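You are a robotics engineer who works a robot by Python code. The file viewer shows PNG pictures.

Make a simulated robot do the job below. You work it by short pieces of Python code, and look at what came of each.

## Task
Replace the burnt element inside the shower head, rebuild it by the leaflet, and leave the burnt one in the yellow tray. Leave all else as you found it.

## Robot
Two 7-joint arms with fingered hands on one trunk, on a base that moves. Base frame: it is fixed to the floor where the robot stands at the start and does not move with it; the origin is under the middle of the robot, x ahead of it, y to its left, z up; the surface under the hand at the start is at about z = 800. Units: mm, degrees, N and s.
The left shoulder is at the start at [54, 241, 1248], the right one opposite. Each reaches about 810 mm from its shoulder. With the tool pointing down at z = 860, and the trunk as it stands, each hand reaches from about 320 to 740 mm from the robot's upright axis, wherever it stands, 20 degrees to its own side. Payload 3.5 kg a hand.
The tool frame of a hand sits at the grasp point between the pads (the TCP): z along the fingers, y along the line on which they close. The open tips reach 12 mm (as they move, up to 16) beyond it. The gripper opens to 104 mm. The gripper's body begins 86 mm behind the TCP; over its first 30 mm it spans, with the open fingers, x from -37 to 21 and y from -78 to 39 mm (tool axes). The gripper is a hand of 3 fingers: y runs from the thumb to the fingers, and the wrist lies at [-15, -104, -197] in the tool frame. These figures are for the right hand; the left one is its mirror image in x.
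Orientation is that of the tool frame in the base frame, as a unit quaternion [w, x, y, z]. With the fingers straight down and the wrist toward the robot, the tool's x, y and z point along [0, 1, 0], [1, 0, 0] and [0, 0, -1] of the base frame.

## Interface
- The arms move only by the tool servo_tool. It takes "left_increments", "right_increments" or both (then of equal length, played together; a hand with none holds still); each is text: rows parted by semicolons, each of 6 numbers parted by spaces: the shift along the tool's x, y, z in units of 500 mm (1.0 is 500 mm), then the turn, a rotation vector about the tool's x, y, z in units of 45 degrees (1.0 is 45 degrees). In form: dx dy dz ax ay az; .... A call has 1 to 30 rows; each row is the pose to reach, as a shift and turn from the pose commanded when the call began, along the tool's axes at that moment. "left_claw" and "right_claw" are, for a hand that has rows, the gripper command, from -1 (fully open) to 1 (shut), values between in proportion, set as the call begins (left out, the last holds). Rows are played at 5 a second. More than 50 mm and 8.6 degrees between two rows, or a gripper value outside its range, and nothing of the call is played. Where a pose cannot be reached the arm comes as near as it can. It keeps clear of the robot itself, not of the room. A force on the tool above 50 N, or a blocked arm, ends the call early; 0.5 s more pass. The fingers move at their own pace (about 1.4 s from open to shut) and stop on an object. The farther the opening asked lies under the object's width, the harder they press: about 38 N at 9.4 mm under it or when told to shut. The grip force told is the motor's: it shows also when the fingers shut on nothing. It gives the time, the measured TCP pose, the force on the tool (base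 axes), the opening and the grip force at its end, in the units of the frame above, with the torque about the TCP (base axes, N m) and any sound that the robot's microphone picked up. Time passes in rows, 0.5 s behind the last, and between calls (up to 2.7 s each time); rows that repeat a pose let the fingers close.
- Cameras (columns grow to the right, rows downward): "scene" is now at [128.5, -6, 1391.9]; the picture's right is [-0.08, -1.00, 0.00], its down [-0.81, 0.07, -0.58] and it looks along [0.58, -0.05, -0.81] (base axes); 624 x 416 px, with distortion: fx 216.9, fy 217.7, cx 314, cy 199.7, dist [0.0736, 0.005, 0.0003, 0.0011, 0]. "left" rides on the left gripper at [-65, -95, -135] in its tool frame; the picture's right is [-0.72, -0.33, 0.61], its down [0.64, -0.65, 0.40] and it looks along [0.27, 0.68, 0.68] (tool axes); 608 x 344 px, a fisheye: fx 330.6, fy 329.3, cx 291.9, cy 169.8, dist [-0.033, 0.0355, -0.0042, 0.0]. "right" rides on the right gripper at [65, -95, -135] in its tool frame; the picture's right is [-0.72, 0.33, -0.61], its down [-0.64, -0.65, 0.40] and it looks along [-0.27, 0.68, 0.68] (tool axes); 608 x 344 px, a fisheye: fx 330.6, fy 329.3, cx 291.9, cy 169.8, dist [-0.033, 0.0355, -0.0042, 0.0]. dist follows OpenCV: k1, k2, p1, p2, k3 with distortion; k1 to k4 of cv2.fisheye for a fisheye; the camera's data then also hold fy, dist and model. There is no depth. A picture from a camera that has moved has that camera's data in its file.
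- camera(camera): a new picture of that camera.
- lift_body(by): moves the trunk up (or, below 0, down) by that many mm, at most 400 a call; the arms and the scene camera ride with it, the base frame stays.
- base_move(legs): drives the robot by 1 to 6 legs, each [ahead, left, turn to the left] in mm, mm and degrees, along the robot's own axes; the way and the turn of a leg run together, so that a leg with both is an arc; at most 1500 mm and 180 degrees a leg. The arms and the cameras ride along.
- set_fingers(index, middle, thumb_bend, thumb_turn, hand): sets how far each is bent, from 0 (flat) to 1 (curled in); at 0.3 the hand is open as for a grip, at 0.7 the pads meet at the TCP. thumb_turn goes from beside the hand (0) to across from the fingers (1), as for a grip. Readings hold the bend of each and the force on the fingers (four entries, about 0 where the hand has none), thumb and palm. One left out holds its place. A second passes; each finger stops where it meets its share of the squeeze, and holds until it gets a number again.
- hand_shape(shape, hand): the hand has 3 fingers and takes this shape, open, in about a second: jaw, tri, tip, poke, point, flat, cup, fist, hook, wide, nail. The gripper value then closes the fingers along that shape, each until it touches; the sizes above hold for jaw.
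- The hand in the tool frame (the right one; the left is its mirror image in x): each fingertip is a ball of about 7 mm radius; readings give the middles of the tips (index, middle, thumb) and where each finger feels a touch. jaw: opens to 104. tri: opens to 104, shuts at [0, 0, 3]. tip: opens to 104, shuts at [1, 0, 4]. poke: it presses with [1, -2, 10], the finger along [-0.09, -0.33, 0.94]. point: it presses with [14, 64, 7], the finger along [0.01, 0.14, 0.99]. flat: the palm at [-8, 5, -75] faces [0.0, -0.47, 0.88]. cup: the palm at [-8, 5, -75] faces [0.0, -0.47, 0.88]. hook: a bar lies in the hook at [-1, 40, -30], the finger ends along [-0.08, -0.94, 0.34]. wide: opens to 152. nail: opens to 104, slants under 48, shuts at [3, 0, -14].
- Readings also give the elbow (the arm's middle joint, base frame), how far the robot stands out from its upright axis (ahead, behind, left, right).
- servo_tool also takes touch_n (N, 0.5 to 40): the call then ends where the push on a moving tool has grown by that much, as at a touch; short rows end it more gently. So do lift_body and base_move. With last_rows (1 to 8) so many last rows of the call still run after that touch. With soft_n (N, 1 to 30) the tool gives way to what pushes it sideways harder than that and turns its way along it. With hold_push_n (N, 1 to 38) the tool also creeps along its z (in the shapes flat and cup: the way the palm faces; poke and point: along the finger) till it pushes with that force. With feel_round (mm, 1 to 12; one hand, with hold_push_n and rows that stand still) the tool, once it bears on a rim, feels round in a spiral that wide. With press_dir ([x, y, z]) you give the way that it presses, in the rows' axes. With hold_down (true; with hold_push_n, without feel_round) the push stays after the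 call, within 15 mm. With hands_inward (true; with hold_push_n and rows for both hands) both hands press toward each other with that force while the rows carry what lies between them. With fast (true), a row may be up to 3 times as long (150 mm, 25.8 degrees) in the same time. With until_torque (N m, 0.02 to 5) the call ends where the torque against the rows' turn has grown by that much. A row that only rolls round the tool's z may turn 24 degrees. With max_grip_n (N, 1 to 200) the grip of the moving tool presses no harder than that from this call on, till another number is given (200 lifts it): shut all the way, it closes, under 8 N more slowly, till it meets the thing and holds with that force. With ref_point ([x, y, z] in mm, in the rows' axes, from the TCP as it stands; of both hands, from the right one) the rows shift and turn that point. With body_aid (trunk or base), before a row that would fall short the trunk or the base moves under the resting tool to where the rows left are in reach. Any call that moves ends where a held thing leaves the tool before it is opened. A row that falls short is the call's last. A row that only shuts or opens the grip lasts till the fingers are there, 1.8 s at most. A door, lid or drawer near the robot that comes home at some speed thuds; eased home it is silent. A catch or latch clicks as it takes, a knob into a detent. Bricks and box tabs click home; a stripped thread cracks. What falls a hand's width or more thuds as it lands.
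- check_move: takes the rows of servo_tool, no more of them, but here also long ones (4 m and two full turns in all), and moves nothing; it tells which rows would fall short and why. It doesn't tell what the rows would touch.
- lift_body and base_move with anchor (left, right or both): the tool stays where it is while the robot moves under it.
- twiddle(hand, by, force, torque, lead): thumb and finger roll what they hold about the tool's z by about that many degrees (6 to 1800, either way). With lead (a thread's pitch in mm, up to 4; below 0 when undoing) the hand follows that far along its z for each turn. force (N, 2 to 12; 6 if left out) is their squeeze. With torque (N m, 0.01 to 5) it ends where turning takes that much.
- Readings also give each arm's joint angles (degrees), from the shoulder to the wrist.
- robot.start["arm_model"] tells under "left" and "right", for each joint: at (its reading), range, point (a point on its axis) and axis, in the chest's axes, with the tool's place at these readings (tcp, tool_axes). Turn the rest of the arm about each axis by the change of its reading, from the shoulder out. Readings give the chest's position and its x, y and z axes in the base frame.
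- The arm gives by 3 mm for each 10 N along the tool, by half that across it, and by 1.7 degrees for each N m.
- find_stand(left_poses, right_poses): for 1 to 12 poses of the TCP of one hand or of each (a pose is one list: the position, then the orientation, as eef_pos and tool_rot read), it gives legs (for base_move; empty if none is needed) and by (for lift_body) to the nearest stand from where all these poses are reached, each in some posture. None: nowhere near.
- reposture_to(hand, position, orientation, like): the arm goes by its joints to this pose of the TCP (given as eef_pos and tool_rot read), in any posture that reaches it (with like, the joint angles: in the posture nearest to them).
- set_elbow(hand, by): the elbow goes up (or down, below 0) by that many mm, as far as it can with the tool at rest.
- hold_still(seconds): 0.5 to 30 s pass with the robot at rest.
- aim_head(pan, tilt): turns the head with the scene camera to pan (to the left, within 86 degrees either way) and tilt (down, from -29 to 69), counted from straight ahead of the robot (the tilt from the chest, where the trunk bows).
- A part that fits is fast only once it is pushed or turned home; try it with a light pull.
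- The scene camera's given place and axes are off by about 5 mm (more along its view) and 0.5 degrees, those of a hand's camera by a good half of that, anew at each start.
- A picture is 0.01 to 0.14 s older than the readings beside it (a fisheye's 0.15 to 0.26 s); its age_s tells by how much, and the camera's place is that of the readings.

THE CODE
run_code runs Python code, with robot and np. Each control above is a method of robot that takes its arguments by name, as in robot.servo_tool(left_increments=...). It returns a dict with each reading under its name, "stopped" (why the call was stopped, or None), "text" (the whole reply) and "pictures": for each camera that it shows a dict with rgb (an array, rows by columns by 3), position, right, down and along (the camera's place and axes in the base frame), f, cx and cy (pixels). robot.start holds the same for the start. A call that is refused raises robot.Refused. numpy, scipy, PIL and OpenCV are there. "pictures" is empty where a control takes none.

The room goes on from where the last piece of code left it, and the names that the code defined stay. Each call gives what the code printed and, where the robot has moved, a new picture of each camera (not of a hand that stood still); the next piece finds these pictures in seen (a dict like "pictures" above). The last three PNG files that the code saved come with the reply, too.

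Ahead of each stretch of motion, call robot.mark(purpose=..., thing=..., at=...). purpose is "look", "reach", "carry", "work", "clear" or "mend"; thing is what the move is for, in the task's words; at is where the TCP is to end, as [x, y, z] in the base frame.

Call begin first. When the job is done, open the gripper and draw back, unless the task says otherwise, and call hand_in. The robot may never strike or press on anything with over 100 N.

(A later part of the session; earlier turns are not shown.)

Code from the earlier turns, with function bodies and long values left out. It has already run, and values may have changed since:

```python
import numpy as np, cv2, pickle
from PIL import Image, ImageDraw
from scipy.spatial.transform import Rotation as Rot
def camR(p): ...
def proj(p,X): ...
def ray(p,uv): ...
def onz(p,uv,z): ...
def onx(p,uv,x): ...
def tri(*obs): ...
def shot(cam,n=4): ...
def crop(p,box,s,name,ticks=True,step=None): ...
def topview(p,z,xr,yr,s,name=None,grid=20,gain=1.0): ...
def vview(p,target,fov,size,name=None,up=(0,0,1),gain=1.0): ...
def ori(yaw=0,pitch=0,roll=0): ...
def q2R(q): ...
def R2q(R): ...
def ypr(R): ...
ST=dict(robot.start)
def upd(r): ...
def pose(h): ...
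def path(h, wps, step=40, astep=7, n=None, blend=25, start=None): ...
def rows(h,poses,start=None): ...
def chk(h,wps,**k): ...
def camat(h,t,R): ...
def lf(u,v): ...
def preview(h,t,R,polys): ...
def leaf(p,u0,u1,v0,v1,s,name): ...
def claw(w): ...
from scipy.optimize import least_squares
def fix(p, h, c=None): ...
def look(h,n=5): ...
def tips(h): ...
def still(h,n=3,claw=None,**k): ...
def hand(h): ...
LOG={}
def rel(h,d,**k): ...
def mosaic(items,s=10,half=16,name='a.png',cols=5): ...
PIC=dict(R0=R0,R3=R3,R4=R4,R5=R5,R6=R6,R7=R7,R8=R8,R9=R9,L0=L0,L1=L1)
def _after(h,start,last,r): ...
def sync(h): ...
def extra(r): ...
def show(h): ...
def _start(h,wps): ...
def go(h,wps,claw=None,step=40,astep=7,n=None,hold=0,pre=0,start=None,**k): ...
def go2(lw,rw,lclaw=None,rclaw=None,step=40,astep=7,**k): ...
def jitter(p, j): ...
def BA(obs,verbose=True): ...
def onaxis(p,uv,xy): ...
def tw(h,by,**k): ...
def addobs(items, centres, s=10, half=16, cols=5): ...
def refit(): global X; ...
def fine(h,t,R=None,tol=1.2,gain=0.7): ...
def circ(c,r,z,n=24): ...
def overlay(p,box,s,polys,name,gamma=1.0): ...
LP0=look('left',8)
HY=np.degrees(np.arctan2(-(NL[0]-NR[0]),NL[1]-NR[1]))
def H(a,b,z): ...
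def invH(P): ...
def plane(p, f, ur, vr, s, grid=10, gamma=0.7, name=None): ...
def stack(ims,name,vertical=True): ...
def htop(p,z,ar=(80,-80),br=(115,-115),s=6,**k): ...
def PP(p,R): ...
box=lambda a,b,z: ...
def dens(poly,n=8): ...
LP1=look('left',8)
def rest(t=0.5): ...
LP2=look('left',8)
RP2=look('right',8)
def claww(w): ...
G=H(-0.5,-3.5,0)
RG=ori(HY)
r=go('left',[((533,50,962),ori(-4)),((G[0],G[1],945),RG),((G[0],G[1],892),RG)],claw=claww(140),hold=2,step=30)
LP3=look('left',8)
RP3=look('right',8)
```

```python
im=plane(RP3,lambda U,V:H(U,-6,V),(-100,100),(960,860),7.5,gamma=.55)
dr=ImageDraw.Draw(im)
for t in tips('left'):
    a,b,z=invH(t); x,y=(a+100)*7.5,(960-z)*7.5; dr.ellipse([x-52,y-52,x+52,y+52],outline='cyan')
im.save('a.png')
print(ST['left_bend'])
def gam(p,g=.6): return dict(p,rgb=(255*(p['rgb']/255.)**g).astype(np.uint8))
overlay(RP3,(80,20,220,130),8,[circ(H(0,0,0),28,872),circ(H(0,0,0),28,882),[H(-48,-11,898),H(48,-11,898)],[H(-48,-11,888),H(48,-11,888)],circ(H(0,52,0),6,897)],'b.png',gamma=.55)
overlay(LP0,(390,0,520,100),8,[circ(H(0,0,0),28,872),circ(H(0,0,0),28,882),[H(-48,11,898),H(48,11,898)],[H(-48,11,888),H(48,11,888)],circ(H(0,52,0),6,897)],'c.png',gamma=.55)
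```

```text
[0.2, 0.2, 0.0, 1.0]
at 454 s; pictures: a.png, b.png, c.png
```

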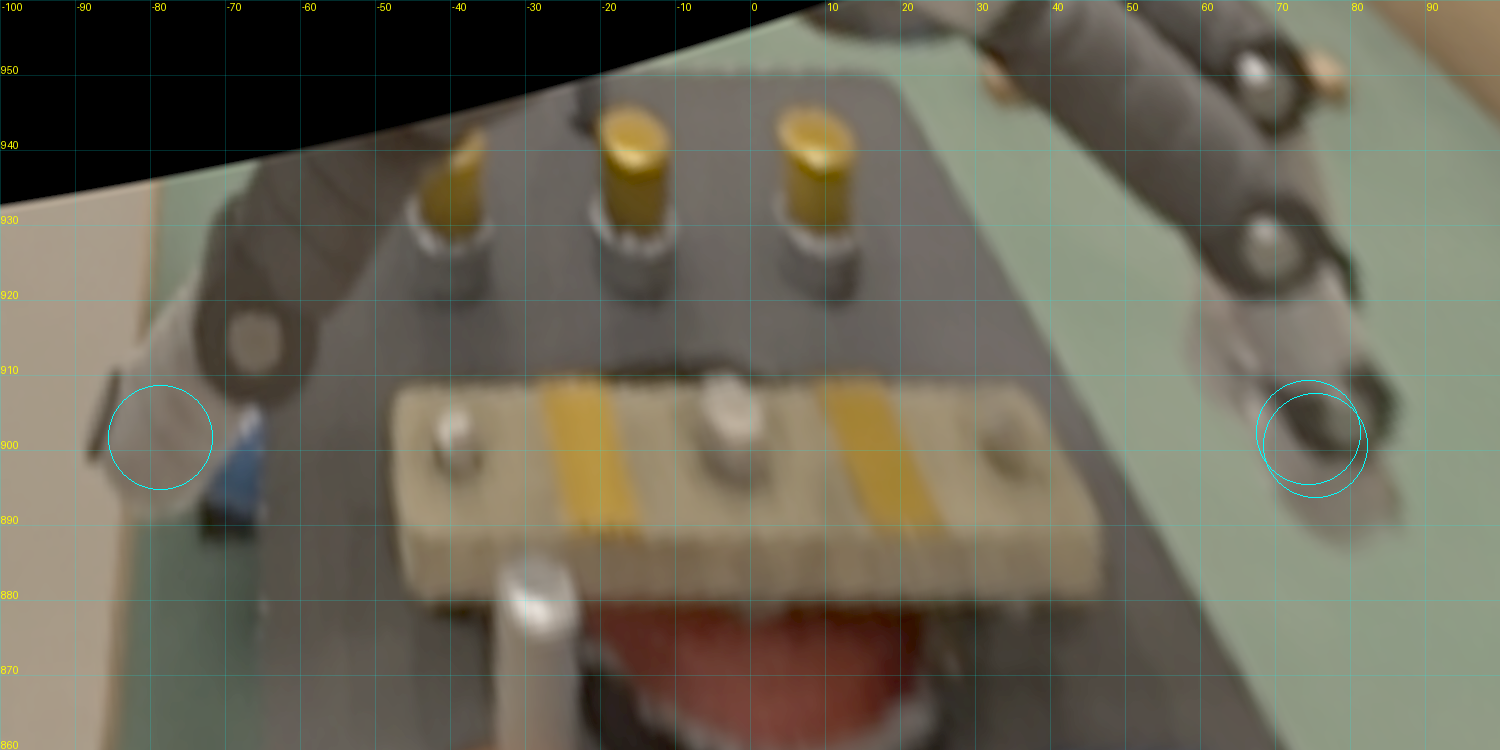

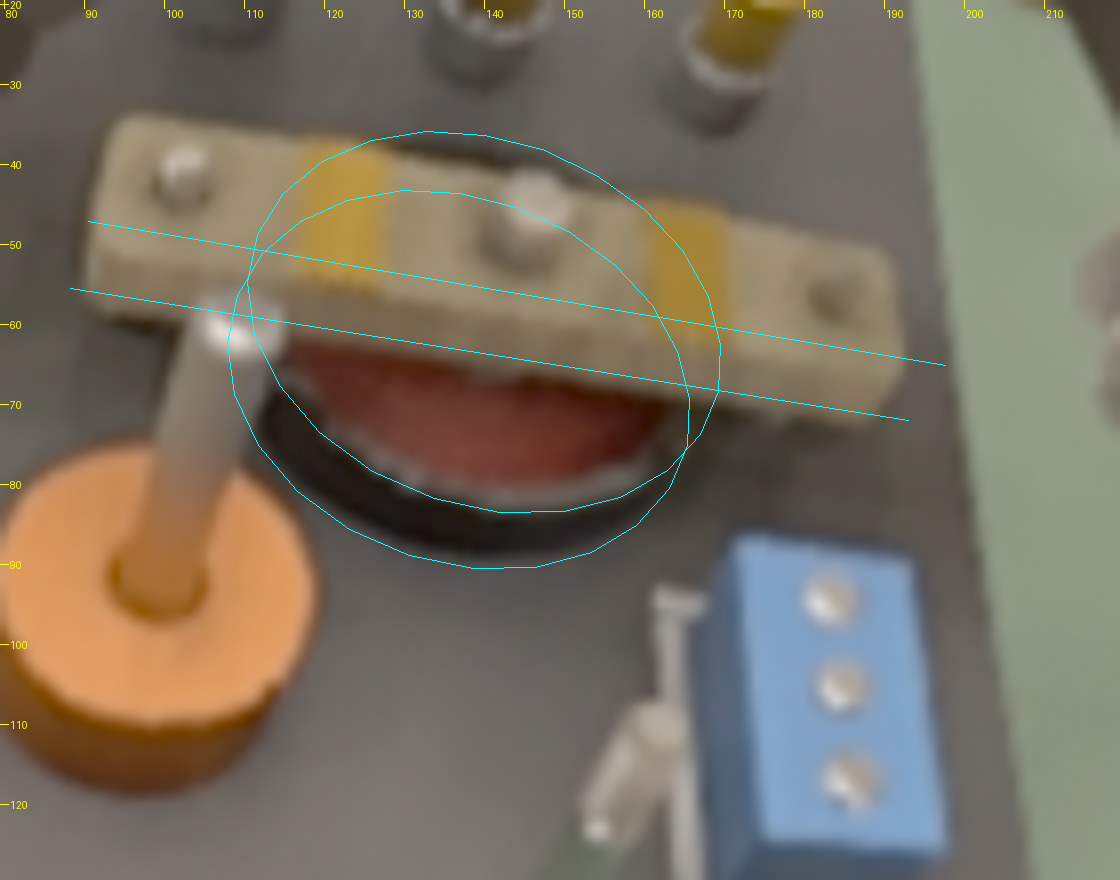

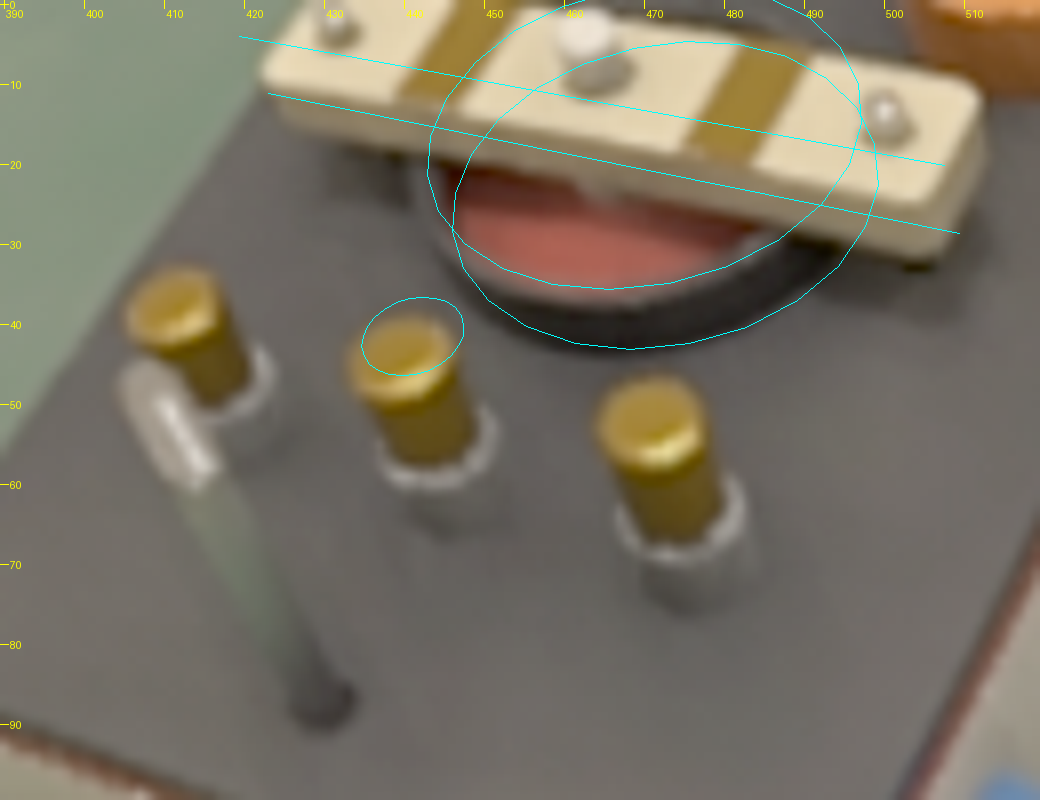

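```python
T=H(-0.6,-3.5,865.7)
r=go('left',[(T,RG)],step=12,hold=1)
fine('left',T,RG)
r=still('left',3,claw=1,max_grip_n=18); hand('left'); print(np.array([invH(t) for t in tips('left')]))
LOG['plate_grip']=pose('left'); LOG['plate_tips']=ST['left_fingertips']
LQ0=look('left',8); RQ0=look('right',8)
robot.mark(purpose='carry',thing='divider plate with its parts',at=[682,234,817])
r=rel('left',(0,0,7),step=2.5,touch_n=8,hold=3); hand('left'); print(ST['left_mean force'])
LQ1=look('left',8); RQ1=look('right',8)
W=Image.new('RGB',(1600,800))
for i,p in enumerate((RQ0,RQ1)): crop(gam(p),(30,0,230,200),4,'t.png'); W.paste(Image.open('t.png'),(800*i,0))
W.save('t.png')
```

```text
left p [535.    6.  863.6] ypr [-2.3 -0.2 -0.2] F [0.3, -0.2, 0.5] T [-0.02, 0.0, 0.0] w 141.1 g 0.1 | t 455.8
left p [531.2   6.1 866.2] ypr [-2.3 -0.2 -0.2] F [-0.5, -0.2, 0.5] T [-0.03, 0.01, -0.02] w 141.1 g 0.1 | t 456.3
left p [533.    4.6 867.6] ypr [-2.3  0.3 -0.2] F [3.7, 0.4, 3.2] T [-0.05, -0.07, -0.04] w 124.5 g 18.2 | t 457.9
   tips [[-6.3, 69.1, -1.5], [11.3, 69.1, -2.2], [-0.2, -70.6, -5.2]] ff [12.4, 7.3, 0.0, 0.0, 16.2, 0.1]
[[ 69.2 -10.6 869.5]
 [ 69.2   7.  870.2]
 [-70.5  -4.5 872.4]]
left p [532.6   4.9 870.3] ypr [-2.4  0.1 -0.1] F [4.5, -0.4, -4.6] T [0.0, 0.01, -0.07] w 123.8 g 17.9 | t 459.5
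   tips [[-6.3, 69.1, -1.5], [11.6, 68.5, -0.3], [-1.9, -70.0, -3.7]] ff [12.2, 7.5, 0.0, 0.0, 15.2, 0.1]
[4.11, -0.07, -3.72]
at 460 s; pictures: scene, left, t.png
```

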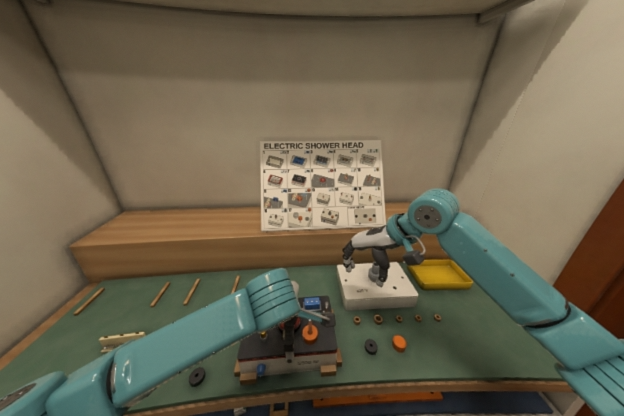

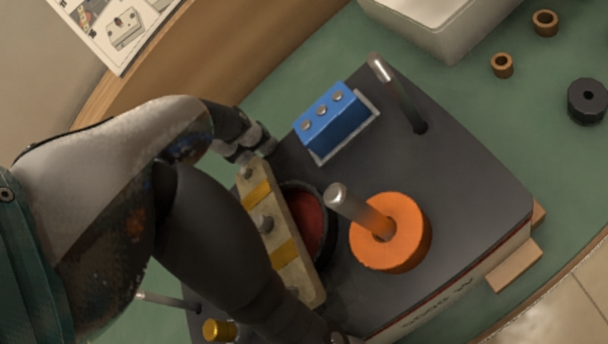

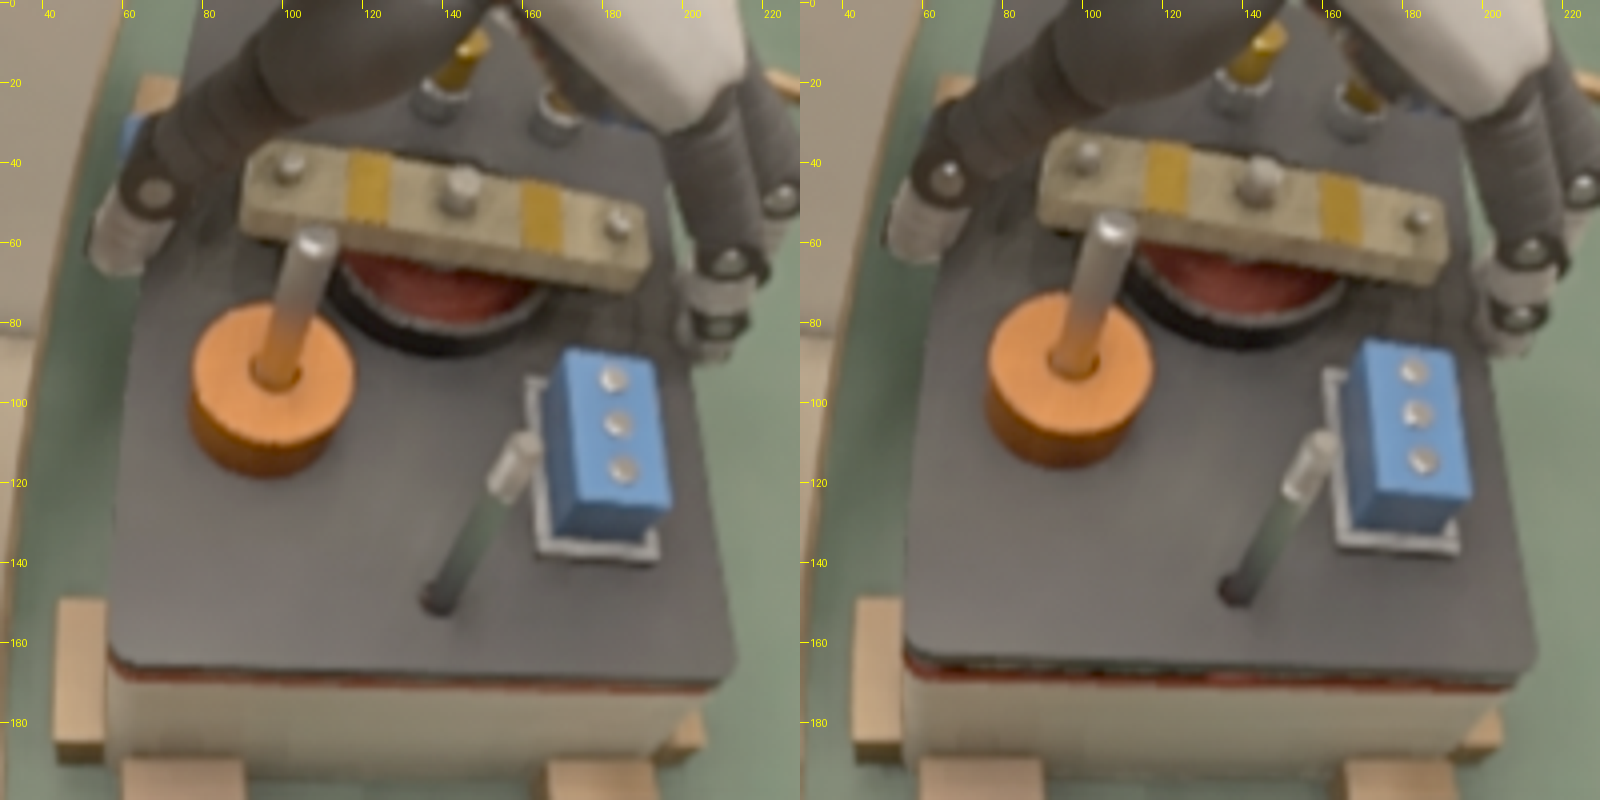

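```python
def shift(pa,pb,box):
    a=cv2.cvtColor(pa['rgb'],cv2.COLOR_RGB2GRAY).astype(np.float32); b=cv2.cvtColor(pb['rgb'],cv2.COLOR_RGB2GRAY).astype(np.float32)
    t=a[box[1]:box[3],box[0]:box[2]]; m=14; x0,y0=max(0,box[0]-m),max(0,box[1]-m)
    s=cv2.matchTemplate(b[y0:box[3]+m,x0:box[2]+m],t,cv2.TM_CCOEFF_NORMED); _,mx,_,(i,j)=cv2.minMaxLoc(s)
    def sub(v): return 0.5*(v[0]-v[2])/(v[0]-2*v[1]+v[2]) if len(v)==3 else 0
    return np.round([x0+i+sub(s[j,i-1:i+2])-box[0],y0+j+sub(s[j-1:j+2,i])-box[1],mx],2).tolist()
PB=[(290,80,380,165),(345,190,435,278),(280,270,330,310),(200,316,240,340)]
print([shift(LQ0,LQ1,b) for b in PB])
r=rel('left',(1.3,0,12),step=3,touch_n=6,hold=3); hand('left'); print(ST['left_mean force'])
LQ2=look('left',8); RQ2=look('right',8)
print([shift(LQ0,LQ2,b) for b in PB])
crop(gam(RQ2),(30,0,230,200),5,'t.png')
```

```text
[[0.88, -0.67, 0.98], [1.13, -1.19, 0.99], [2.26, -1.73, 0.96], [3.55, -0.42, 0.94]]
left p [532.9   6.  883.5] ypr [-2.4  0.2 -0.2] F [-0.1, 0.5, -2.5] T [0.02, -0.02, 0.03] w 122.4 g 18.2 | t 461.5
   tips [[-6.1, 67.6, -3.4], [10.5, 68.1, -1.2], [-0.9, -71.0, -4.4]] ff [11.4, 7.0, 0.0, 0.1, 18.0, 0.1]
[0.22, 0.09, -2.53]
[[2.52, 1.68, 0.97], [3.49, -0.42, 0.98], [4.65, -0.79, 0.95], [14.0, -0.33, 0.56]]
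at 462 s; pictures: scene, left, t.png
```

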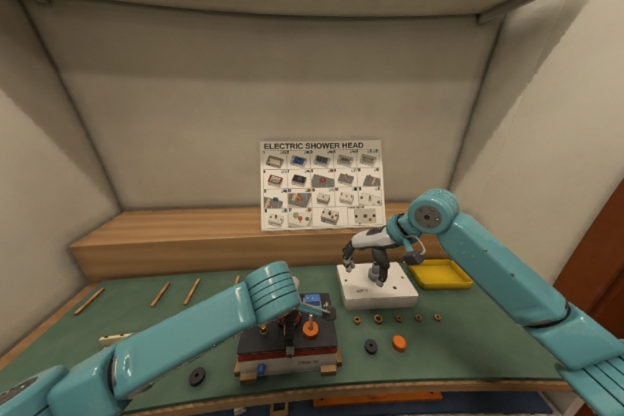

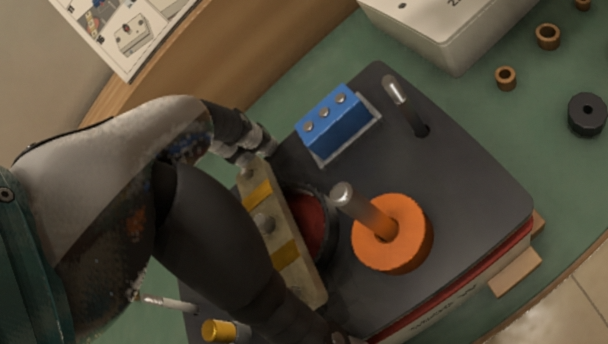

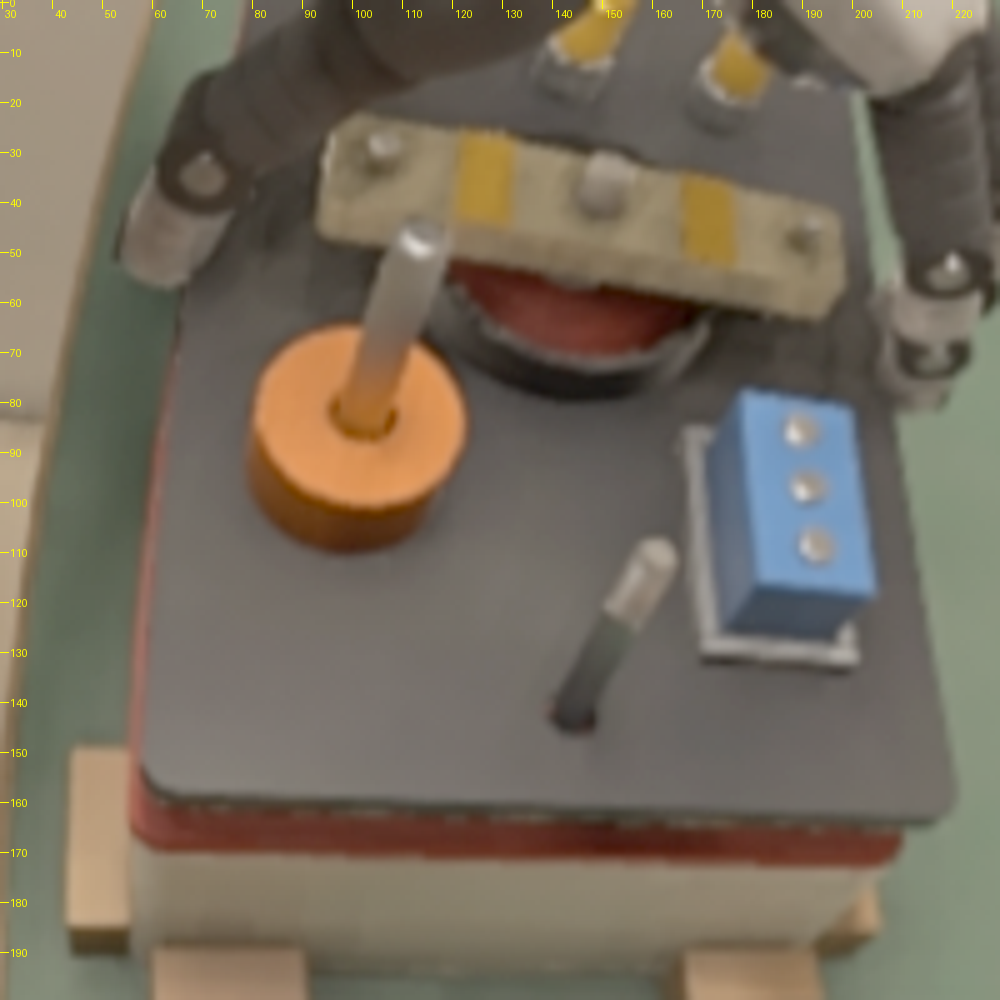

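```python
r=rest(2.0); show('left'); hand('left'); print(ST['left_mean force'])
LQ3=look('left',8); RQ3=look('right',8)
print([shift(LQ2,LQ3,b) for b in PB])
print([shift(RQ2,RQ3,b) for b in [(165,70,210,135),(75,60,125,115),(95,20,130,50),(130,0,160,20)]])
PIC.update(LP3=LP3,RP3=RP3,LP0=LP0)
F0={'s1':((467.5,80.3),(183.3,94)),'s2':((476,70.8),(184.7,105.3)),'s3':((484,61.8),(185.8,117)),'sh':((543.5,96.5),(109,60)),'p1':((505,176.5),(102.3,41)),'p2':((428,115.5),(184,56)),'st':((463.3,140.5),(146.3,44.8)),'b2':((412,198),(146,9)),'b3':((385,169.5),(176,16))}
# first guesses (the left ones were read off the stale picture), shown in the settled pictures
d=shift(LP1,LP2,(400,60,560,240)); print(d)
FP={n:tri((LP2,np.array(l)+shift(LP1,LP2,(int(l[0])-9,int(l[1])-9,int(l[0])+9,int(l[1])+9))[:2]),(RP3,r_))[0] for n,(l,r_) in F0.items()}
for n in FP: print(n,invH(FP[n]))
items=[(n+' '+k,PIC[k],proj(PIC[k],FP[n])) for k in ('LP2','RP3') for n in FP]
mosaic(items,s=8,half=11,cols=9)
```

```text
left p [532.9   6.  883.4] ypr [-2.4  0.2 -0.2] F [0.3, 0.1, -3.1] T [0.0, -0.02, 0.01] w 122.4 g 18.3 | t 463.5
   tips [[-6.1, 67.6, -3.4], [10.5, 68.1, -1.2], [-0.1, -70.6, -3.9]] ff [11.3, 8.0, 0.1, 0.0, 18.8, 0.0]
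[-0.19, -0.02, -2.57]
[[0.73, 0.62, 0.98], [0.13, 1.35, 0.99], [-0.41, 0.4, 0.99], [-1.19, -0.61, 0.97]]
[[-0.67, 0.31, 0.97], [-0.49, -0.11, 0.99], [-0.25, 0.0, 0.97], [0.56, 0.0, 0.97]]
[-1.19, 9.38, 0.96]
s1 [ 33.7 -41.8 893.1]
s2 [ 33.8 -53.1 893.1]
s3 [ 34.1 -63.9 892.6]
sh [-35.8 -45.5 924.1]
p1 [-38.5   0.6 895.1]
p2 [ 37.4   0.7 894.4]
st [ -0.5   0.9 898.8]
b2 [ -0.9  52.6 895.7]
b3 [ 31.   52.9 895.6]
at 464 s; pictures: scene, a.png
```

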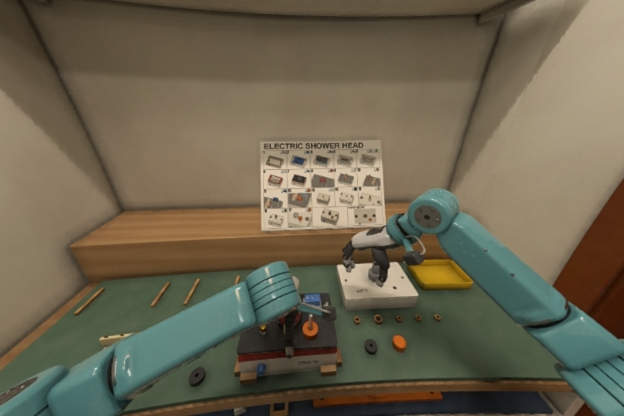

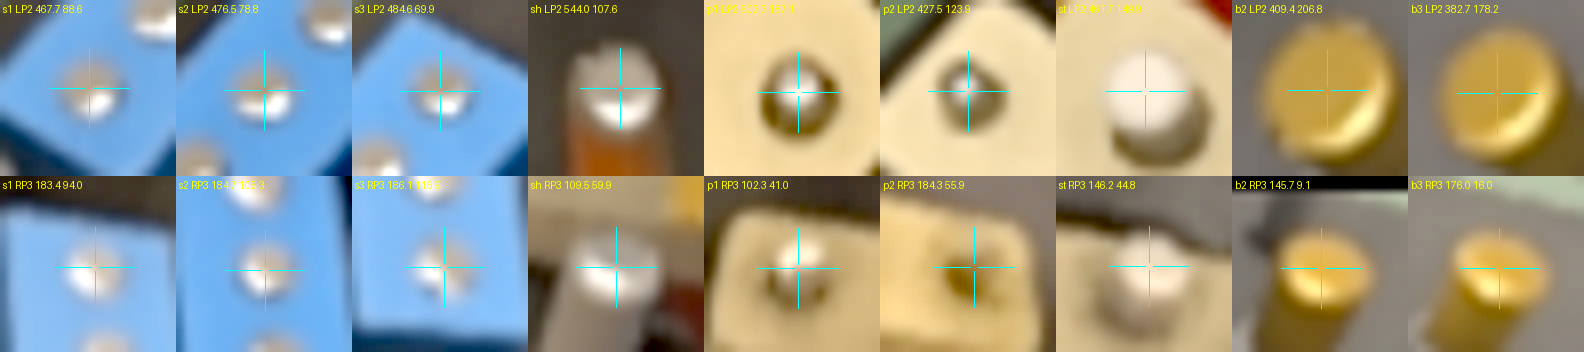

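```python
def warp_track(pa,Ta,pb,Tb,P,half=8,m=7):
    # find point P (part frame = world when seated) in pb, by its look in pa; horizontal-patch warp
    g=lambda p: cv2.cvtColor(p['rgb'],cv2.COLOR_RGB2GRAY).astype(np.float32)
    s=0.5; n=int(half/s); M=int(m/s)
    def patch(p,T,k):
        U,V=np.meshgrid(np.arange(-k,k+1)*s,np.arange(-k,k+1)*s)
        Xw=(P+np.stack([V,U,0*U],-1))@T[0].T+T[1]; uv=proj(p,Xw).astype(np.float32)
        return cv2.remap(g(p),uv[...,0],uv[...,1],cv2.INTER_CUBIC)
    sc=cv2.matchTemplate(patch(pb,Tb,n+M),patch(pa,Ta,n),cv2.TM_CCOEFF_NORMED); _,mx,_,(i,j)=cv2.minMaxLoc(sc)
    sub=lambda v: 0.5*(v[0]-v[2])/(v[0]-2*v[1]+v[2]) if len(v)==3 else 0
    d=np.array([j+sub(sc[j-1:j+2,i])-M,i+sub(sc[j,i-1:i+2])-M,0])*s
    return proj(pb,(P+d)@Tb[0].T+Tb[1]),mx
PC=H(0,0,872)
def mkT(x,c=None):
    c=PC if c is None else c
    R=Rot.from_rotvec(np.radians(x[3:])).as_matrix(); return R,c-R@c+x[:3]
I_=mkT(np.zeros(6))
def inimg(uv,m=8): return m<uv[0]<608-m and m<uv[1]<344-m
def fitplate(pairs,x0,names=None,verbose=False,thr=0.75):
    x=np.array(x0,float)
    for it in range(2):
        ob=[]
        for pa,pb,ns in pairs:
            for n in ns:
                if not inimg(proj(pb,FP[n]@mkT(x)[0].T+mkT(x)[1])): continue
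                uv,mx=warp_track(pa,I_,pb,mkT(x),FP[n],half=6 if n[0]!='b' else 8,m=5 if it==0 else 3)
                if mx>thr: ob.append((pb,n,uv,mx))
        f=lambda x: np.concatenate([proj(pb,FP[n]@mkT(x)[0].T+mkT(x)[1])-uv for pb,n,uv,mx in ob]+[(x-x0)*[.02,.02,.02,.03,.03,.03]])
        s=least_squares(f,x,loss='soft_l1',f_scale=0.6); x=s.x
    if verbose: print([(n,round(mx,2)) for pb,n,uv,mx in ob])
    print('shift',np.round(x[:3],2).tolist(),'rot',np.round(x[3:],2).tolist(),'n',len(ob),'rms',round(float(np.sqrt(np.mean(s.fun[:-6]**2))),2))
    return x
FP['b1']=H(-33,52.5,895.7)
LN=['s1','s2','s3','sh','p1','p2','st']; RN=['s1','s2','s3','sh','p1','p2','st']
for L,R_,dz in ((LQ0,RQ0,0),(LQ1,RQ1,2),(LQ2,RQ2,14),(LQ3,RQ3,14)):
    x=fitplate([(LP3,L,LN),(RP3,R_,RN)],[0,0,dz,0,0,0],verbose=True)
```

```text
[('s1', 0.84), ('s2', 0.9), ('s3', 0.91), ('sh', 0.93), ('s1', 0.95), ('s2', 0.92), ('s3', 0.85), ('sh', 0.98), ('st', 0.98)]
shift [-0.79, -0.5, 0.48] rot [-0.11, 0.08, -0.05] n 9 rms 0.2
[('s1', 0.86), ('s2', 0.87), ('s3', 0.85), ('sh', 0.92), ('s1', 0.96), ('s2', 0.92), ('s3', 0.85), ('sh', 0.95), ('p1', 0.83), ('p2', 0.83), ('st', 0.92)]
shift [-0.27, 0.15, -0.18] rot [-0.93, 0.13, -0.32] n 11 rms 0.35
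[('s1', 0.84), ('s2', 0.88), ('s3', 0.89), ('sh', 0.89), ('s1', 0.95), ('s2', 0.9), ('s3', 0.79), ('sh', 0.91), ('p1', 0.81), ('p2', 0.92), ('st', 0.9)]
shift [-0.37, -1.81, 12.96] rot [0.06, 0.49, 0.39] n 11 rms 0.36
[('s1', 0.84), ('s2', 0.91), ('s3', 0.9), ('sh', 0.87), ('s1', 0.92), ('s2', 0.89), ('s3', 0.91), ('sh', 0.93), ('p1', 0.79), ('st', 0.95)]
shift [-0.16, -1.43, 12.84] rot [0.69, 0.43, -0.13] n 10 rms 0.36
at 464 s; pictures: none, as the robot has not moved
```

```python
p,R=pose('left')
r=go('left',[((533.0,6.0,950),RG)],step=10,start=pose('left'),hold=1); hand('left')
LQ4=look('left',4); print([shift(LQ3,LQ4,b) for b in PB[:3]])
if ST['left_gripper_width']>119 and max(abs(v) for b in PB[:3] for v in shift(LQ3,LQ4,b)[:2])<5:
    r=go('left',[((600,125,950),RG),((676,228,935),RG),((682,235.5,890),RG),((682,235.5,833),RG)],step=26); hand('left')
    LQ5=look('left',4); print([shift(LQ3,LQ5,b) for b in PB[:3]])
    r=rel('left',(0,0,-20),step=3,touch_n=3); hand('left')
    LOG['plate_put']=pose('left'); LQ6=look('left',8)
RE0=look('right',8); SE0=shot('scene',8)
crop(gam(RE0),(30,0,230,200),5,'a.png')
```

```text
left p [531.5   2.9 936.3] ypr [-2.4  0.2  0.2] F [0.5, 0.3, 0.3] T [-0.03, 0.02, 0.02] w 83.2 g 18.0 | t 465.4
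   >> stopped in row 8 (left hand): the held thing left the tool; the commanded pose is now the measured one
   tips [[-5.5, 35.3, 6.5], [10.8, 40.6, 3.7], [-0.6, -31.6, 4.5]] ff [0.0, 0.0, 0.1, 0.0, 0.0, 0.0]
[[14.0, 11.63, 0.36], [14.0, -2.11, 0.24], [-2.29, -14.0, 0.52]]
at 472 s; pictures: scene, left, a.png
```

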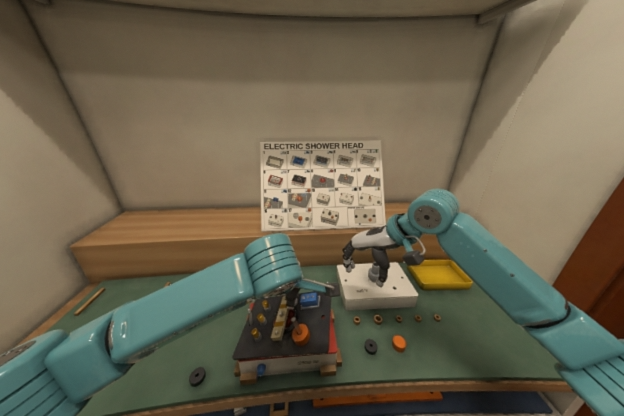

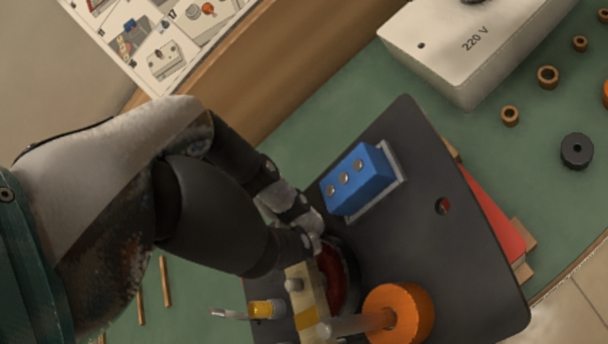

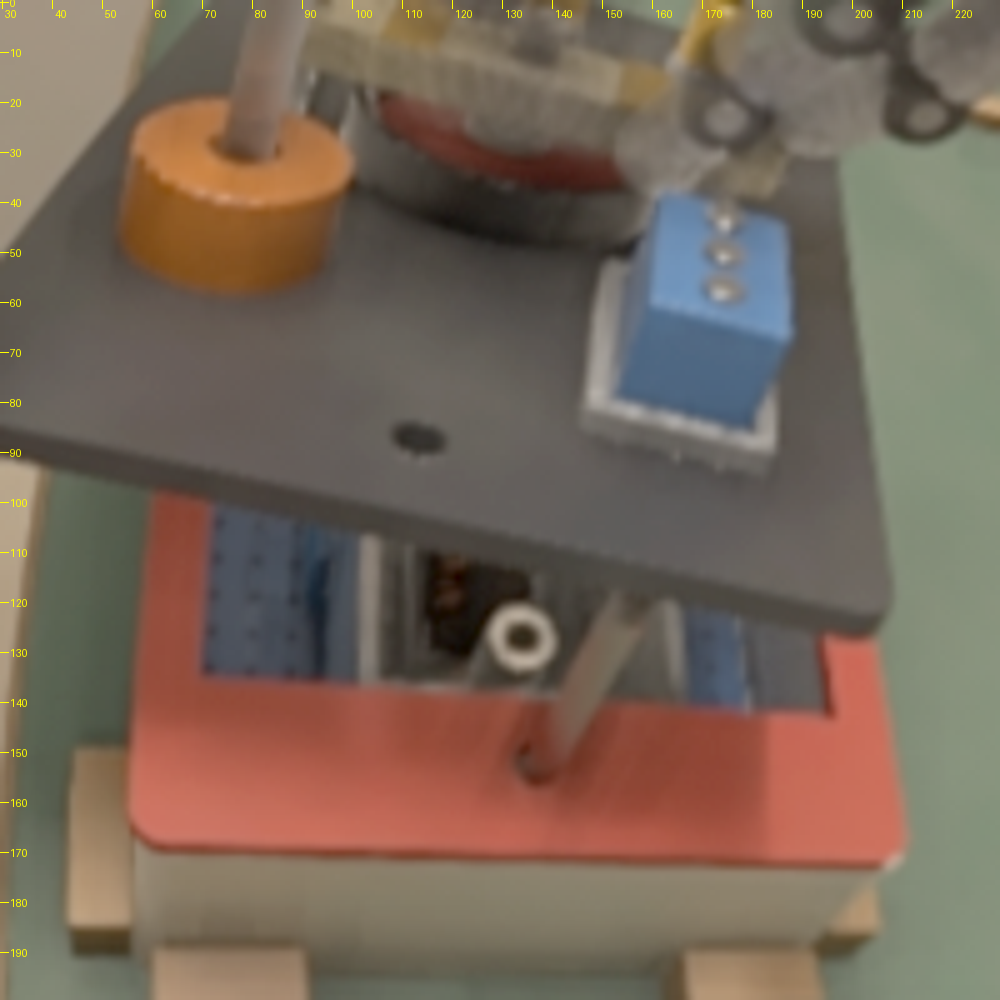

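```python
r=rest(); show('left'); hand('left'); print(ST['left_mean force'],np.array([invH(t) for t in tips('left')]))
print([l for l in r['text'].split('\n') if 'touch' in l or 'heard' in l])
LM0=look('left',8); RM0=look('right',8); SM0=shot('scene',8)
crop(gam(LM0),(180,70,560,344),4,'a.png'); crop(gam(RM0),(0,0,260,200),5,'b.png'); crop(gam(SM0),(220,265,360,390),8,'c.png')
```

```text
left p [531.6   3.1 936.3] ypr [-2.4  0.2  0.2] F [1.1, 0.1, 0.5] T [0.03, 0.01, -0.01] w 7.7 g 4.4 | t 474.4
   tips [[-6.7, 3.1, 4.2], [11.0, 28.7, 3.4], [0.8, -4.9, 2.9]] ff [0.0, 0.6, 0.1, 0.1, 0.0, 0.0]
[0.27, -0.13, 0.26] [[  1.9 -12.6 932.1]
 [ 27.5   5.1 933.1]
 [ -6.1  -5.1 933.4]]
['left_touch: [-, [12.8, 29.0, 12.7], -]']
at 484 s; pictures: scene, a.png, b.png, c.png
```

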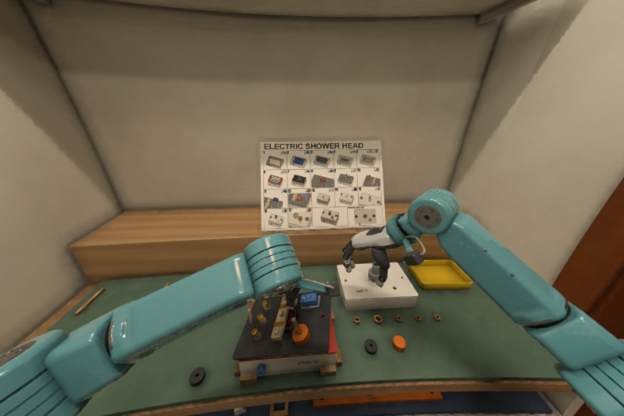

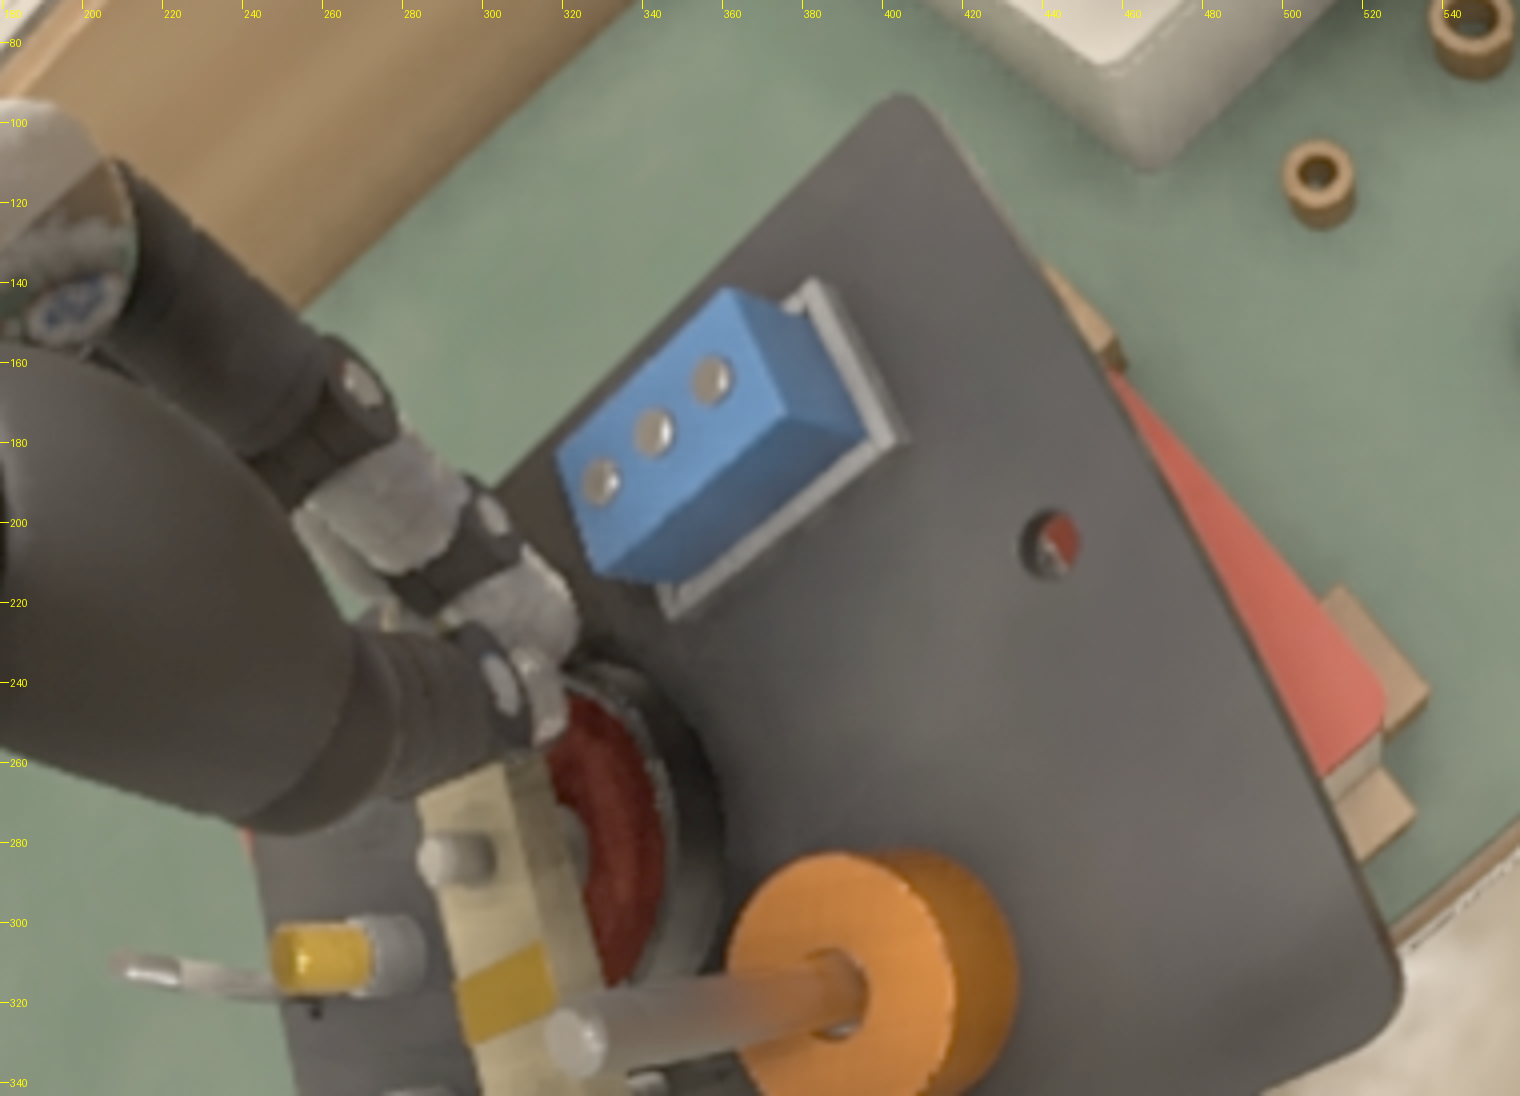

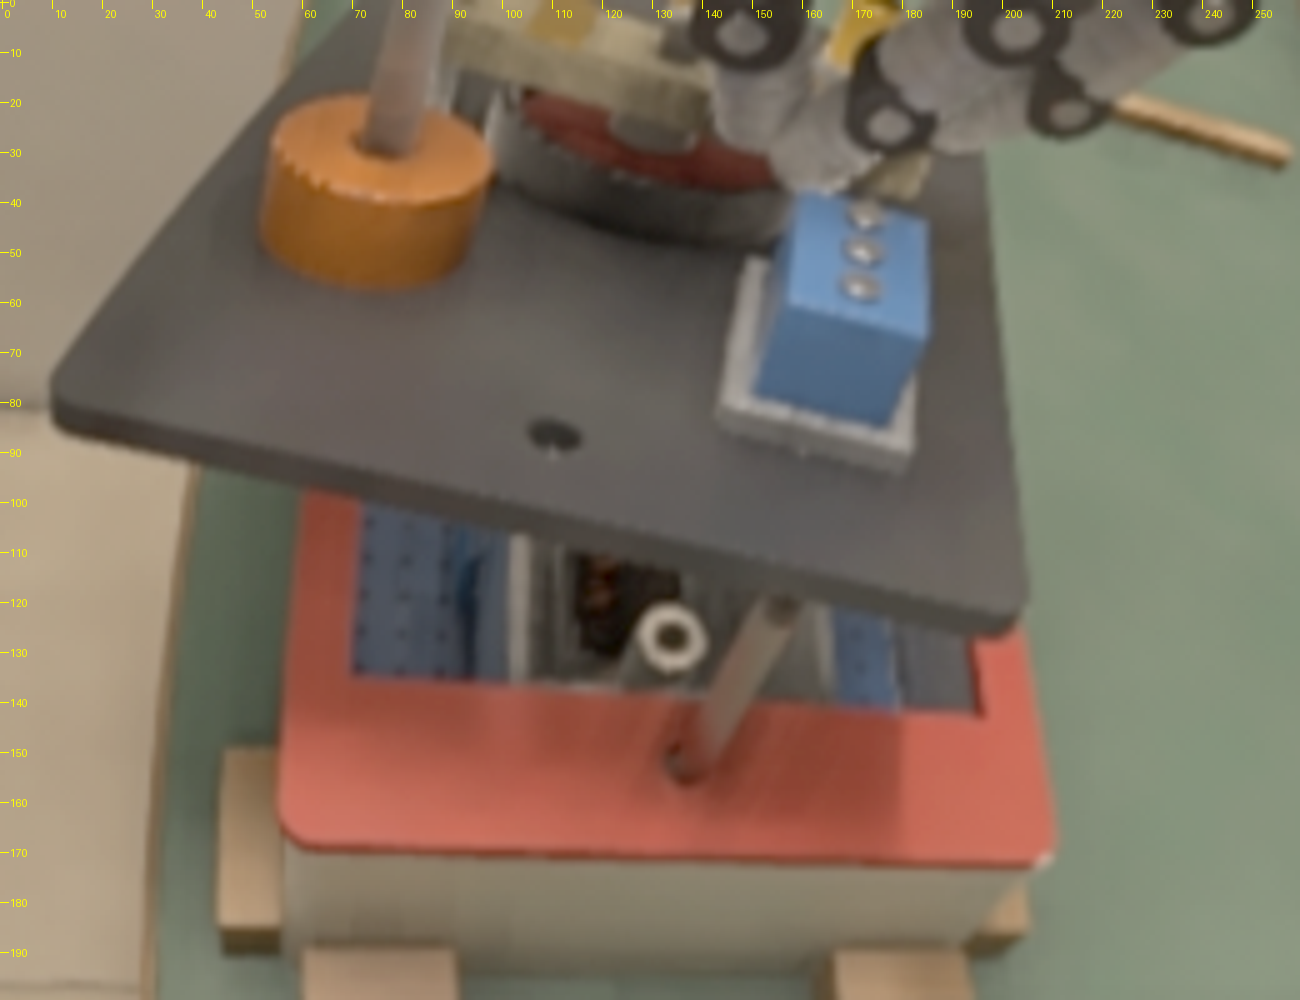

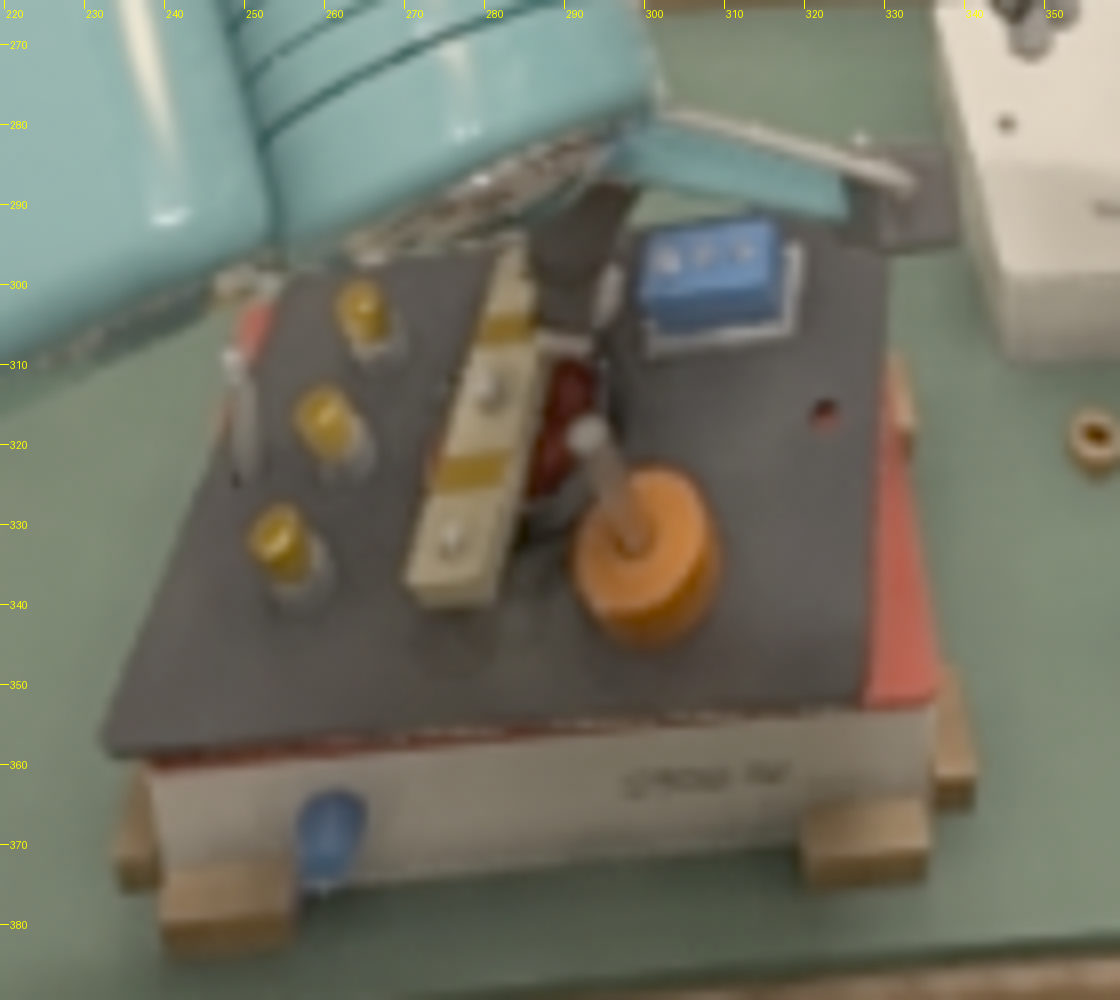

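```python
robot.mark(purpose='mend',thing='divider plate with its parts',at=[532,10,990])
p,R=pose('left')
r=go('left',[(p+[0,0,25],R),(p+[0,12,55],R)],step=16,claw=claww(40),start=pose('left'))
r=upd(robot.hand_shape(shape='jaw',hand='left')); show('left')
r=rest()
LM1=look('left',8); RM1=look('right',8); SM1=shot('scene',8)
crop(gam(LM1),(230,100,530,344),5,'a.png'); crop(gam(RM1),(0,0,260,200),5,'b.png')
```

```text
left p [530.6  13.9 989.7] ypr [-2.4  0.2  0.2] F [-0.2, 0.9, 0.2] T [0.02, 0.01, 0.01] w 38.7 g 0.1 | t 485.9
left p [530.7  13.7 989.6] ypr [-2.4  0.2  0.2] F [0.3, 0.4, -0.3] T [-0.02, -0.04, 0.01] w 94.0 g 0.0 | t 486.8
at 497 s; pictures: scene, left, a.png, b.png
```

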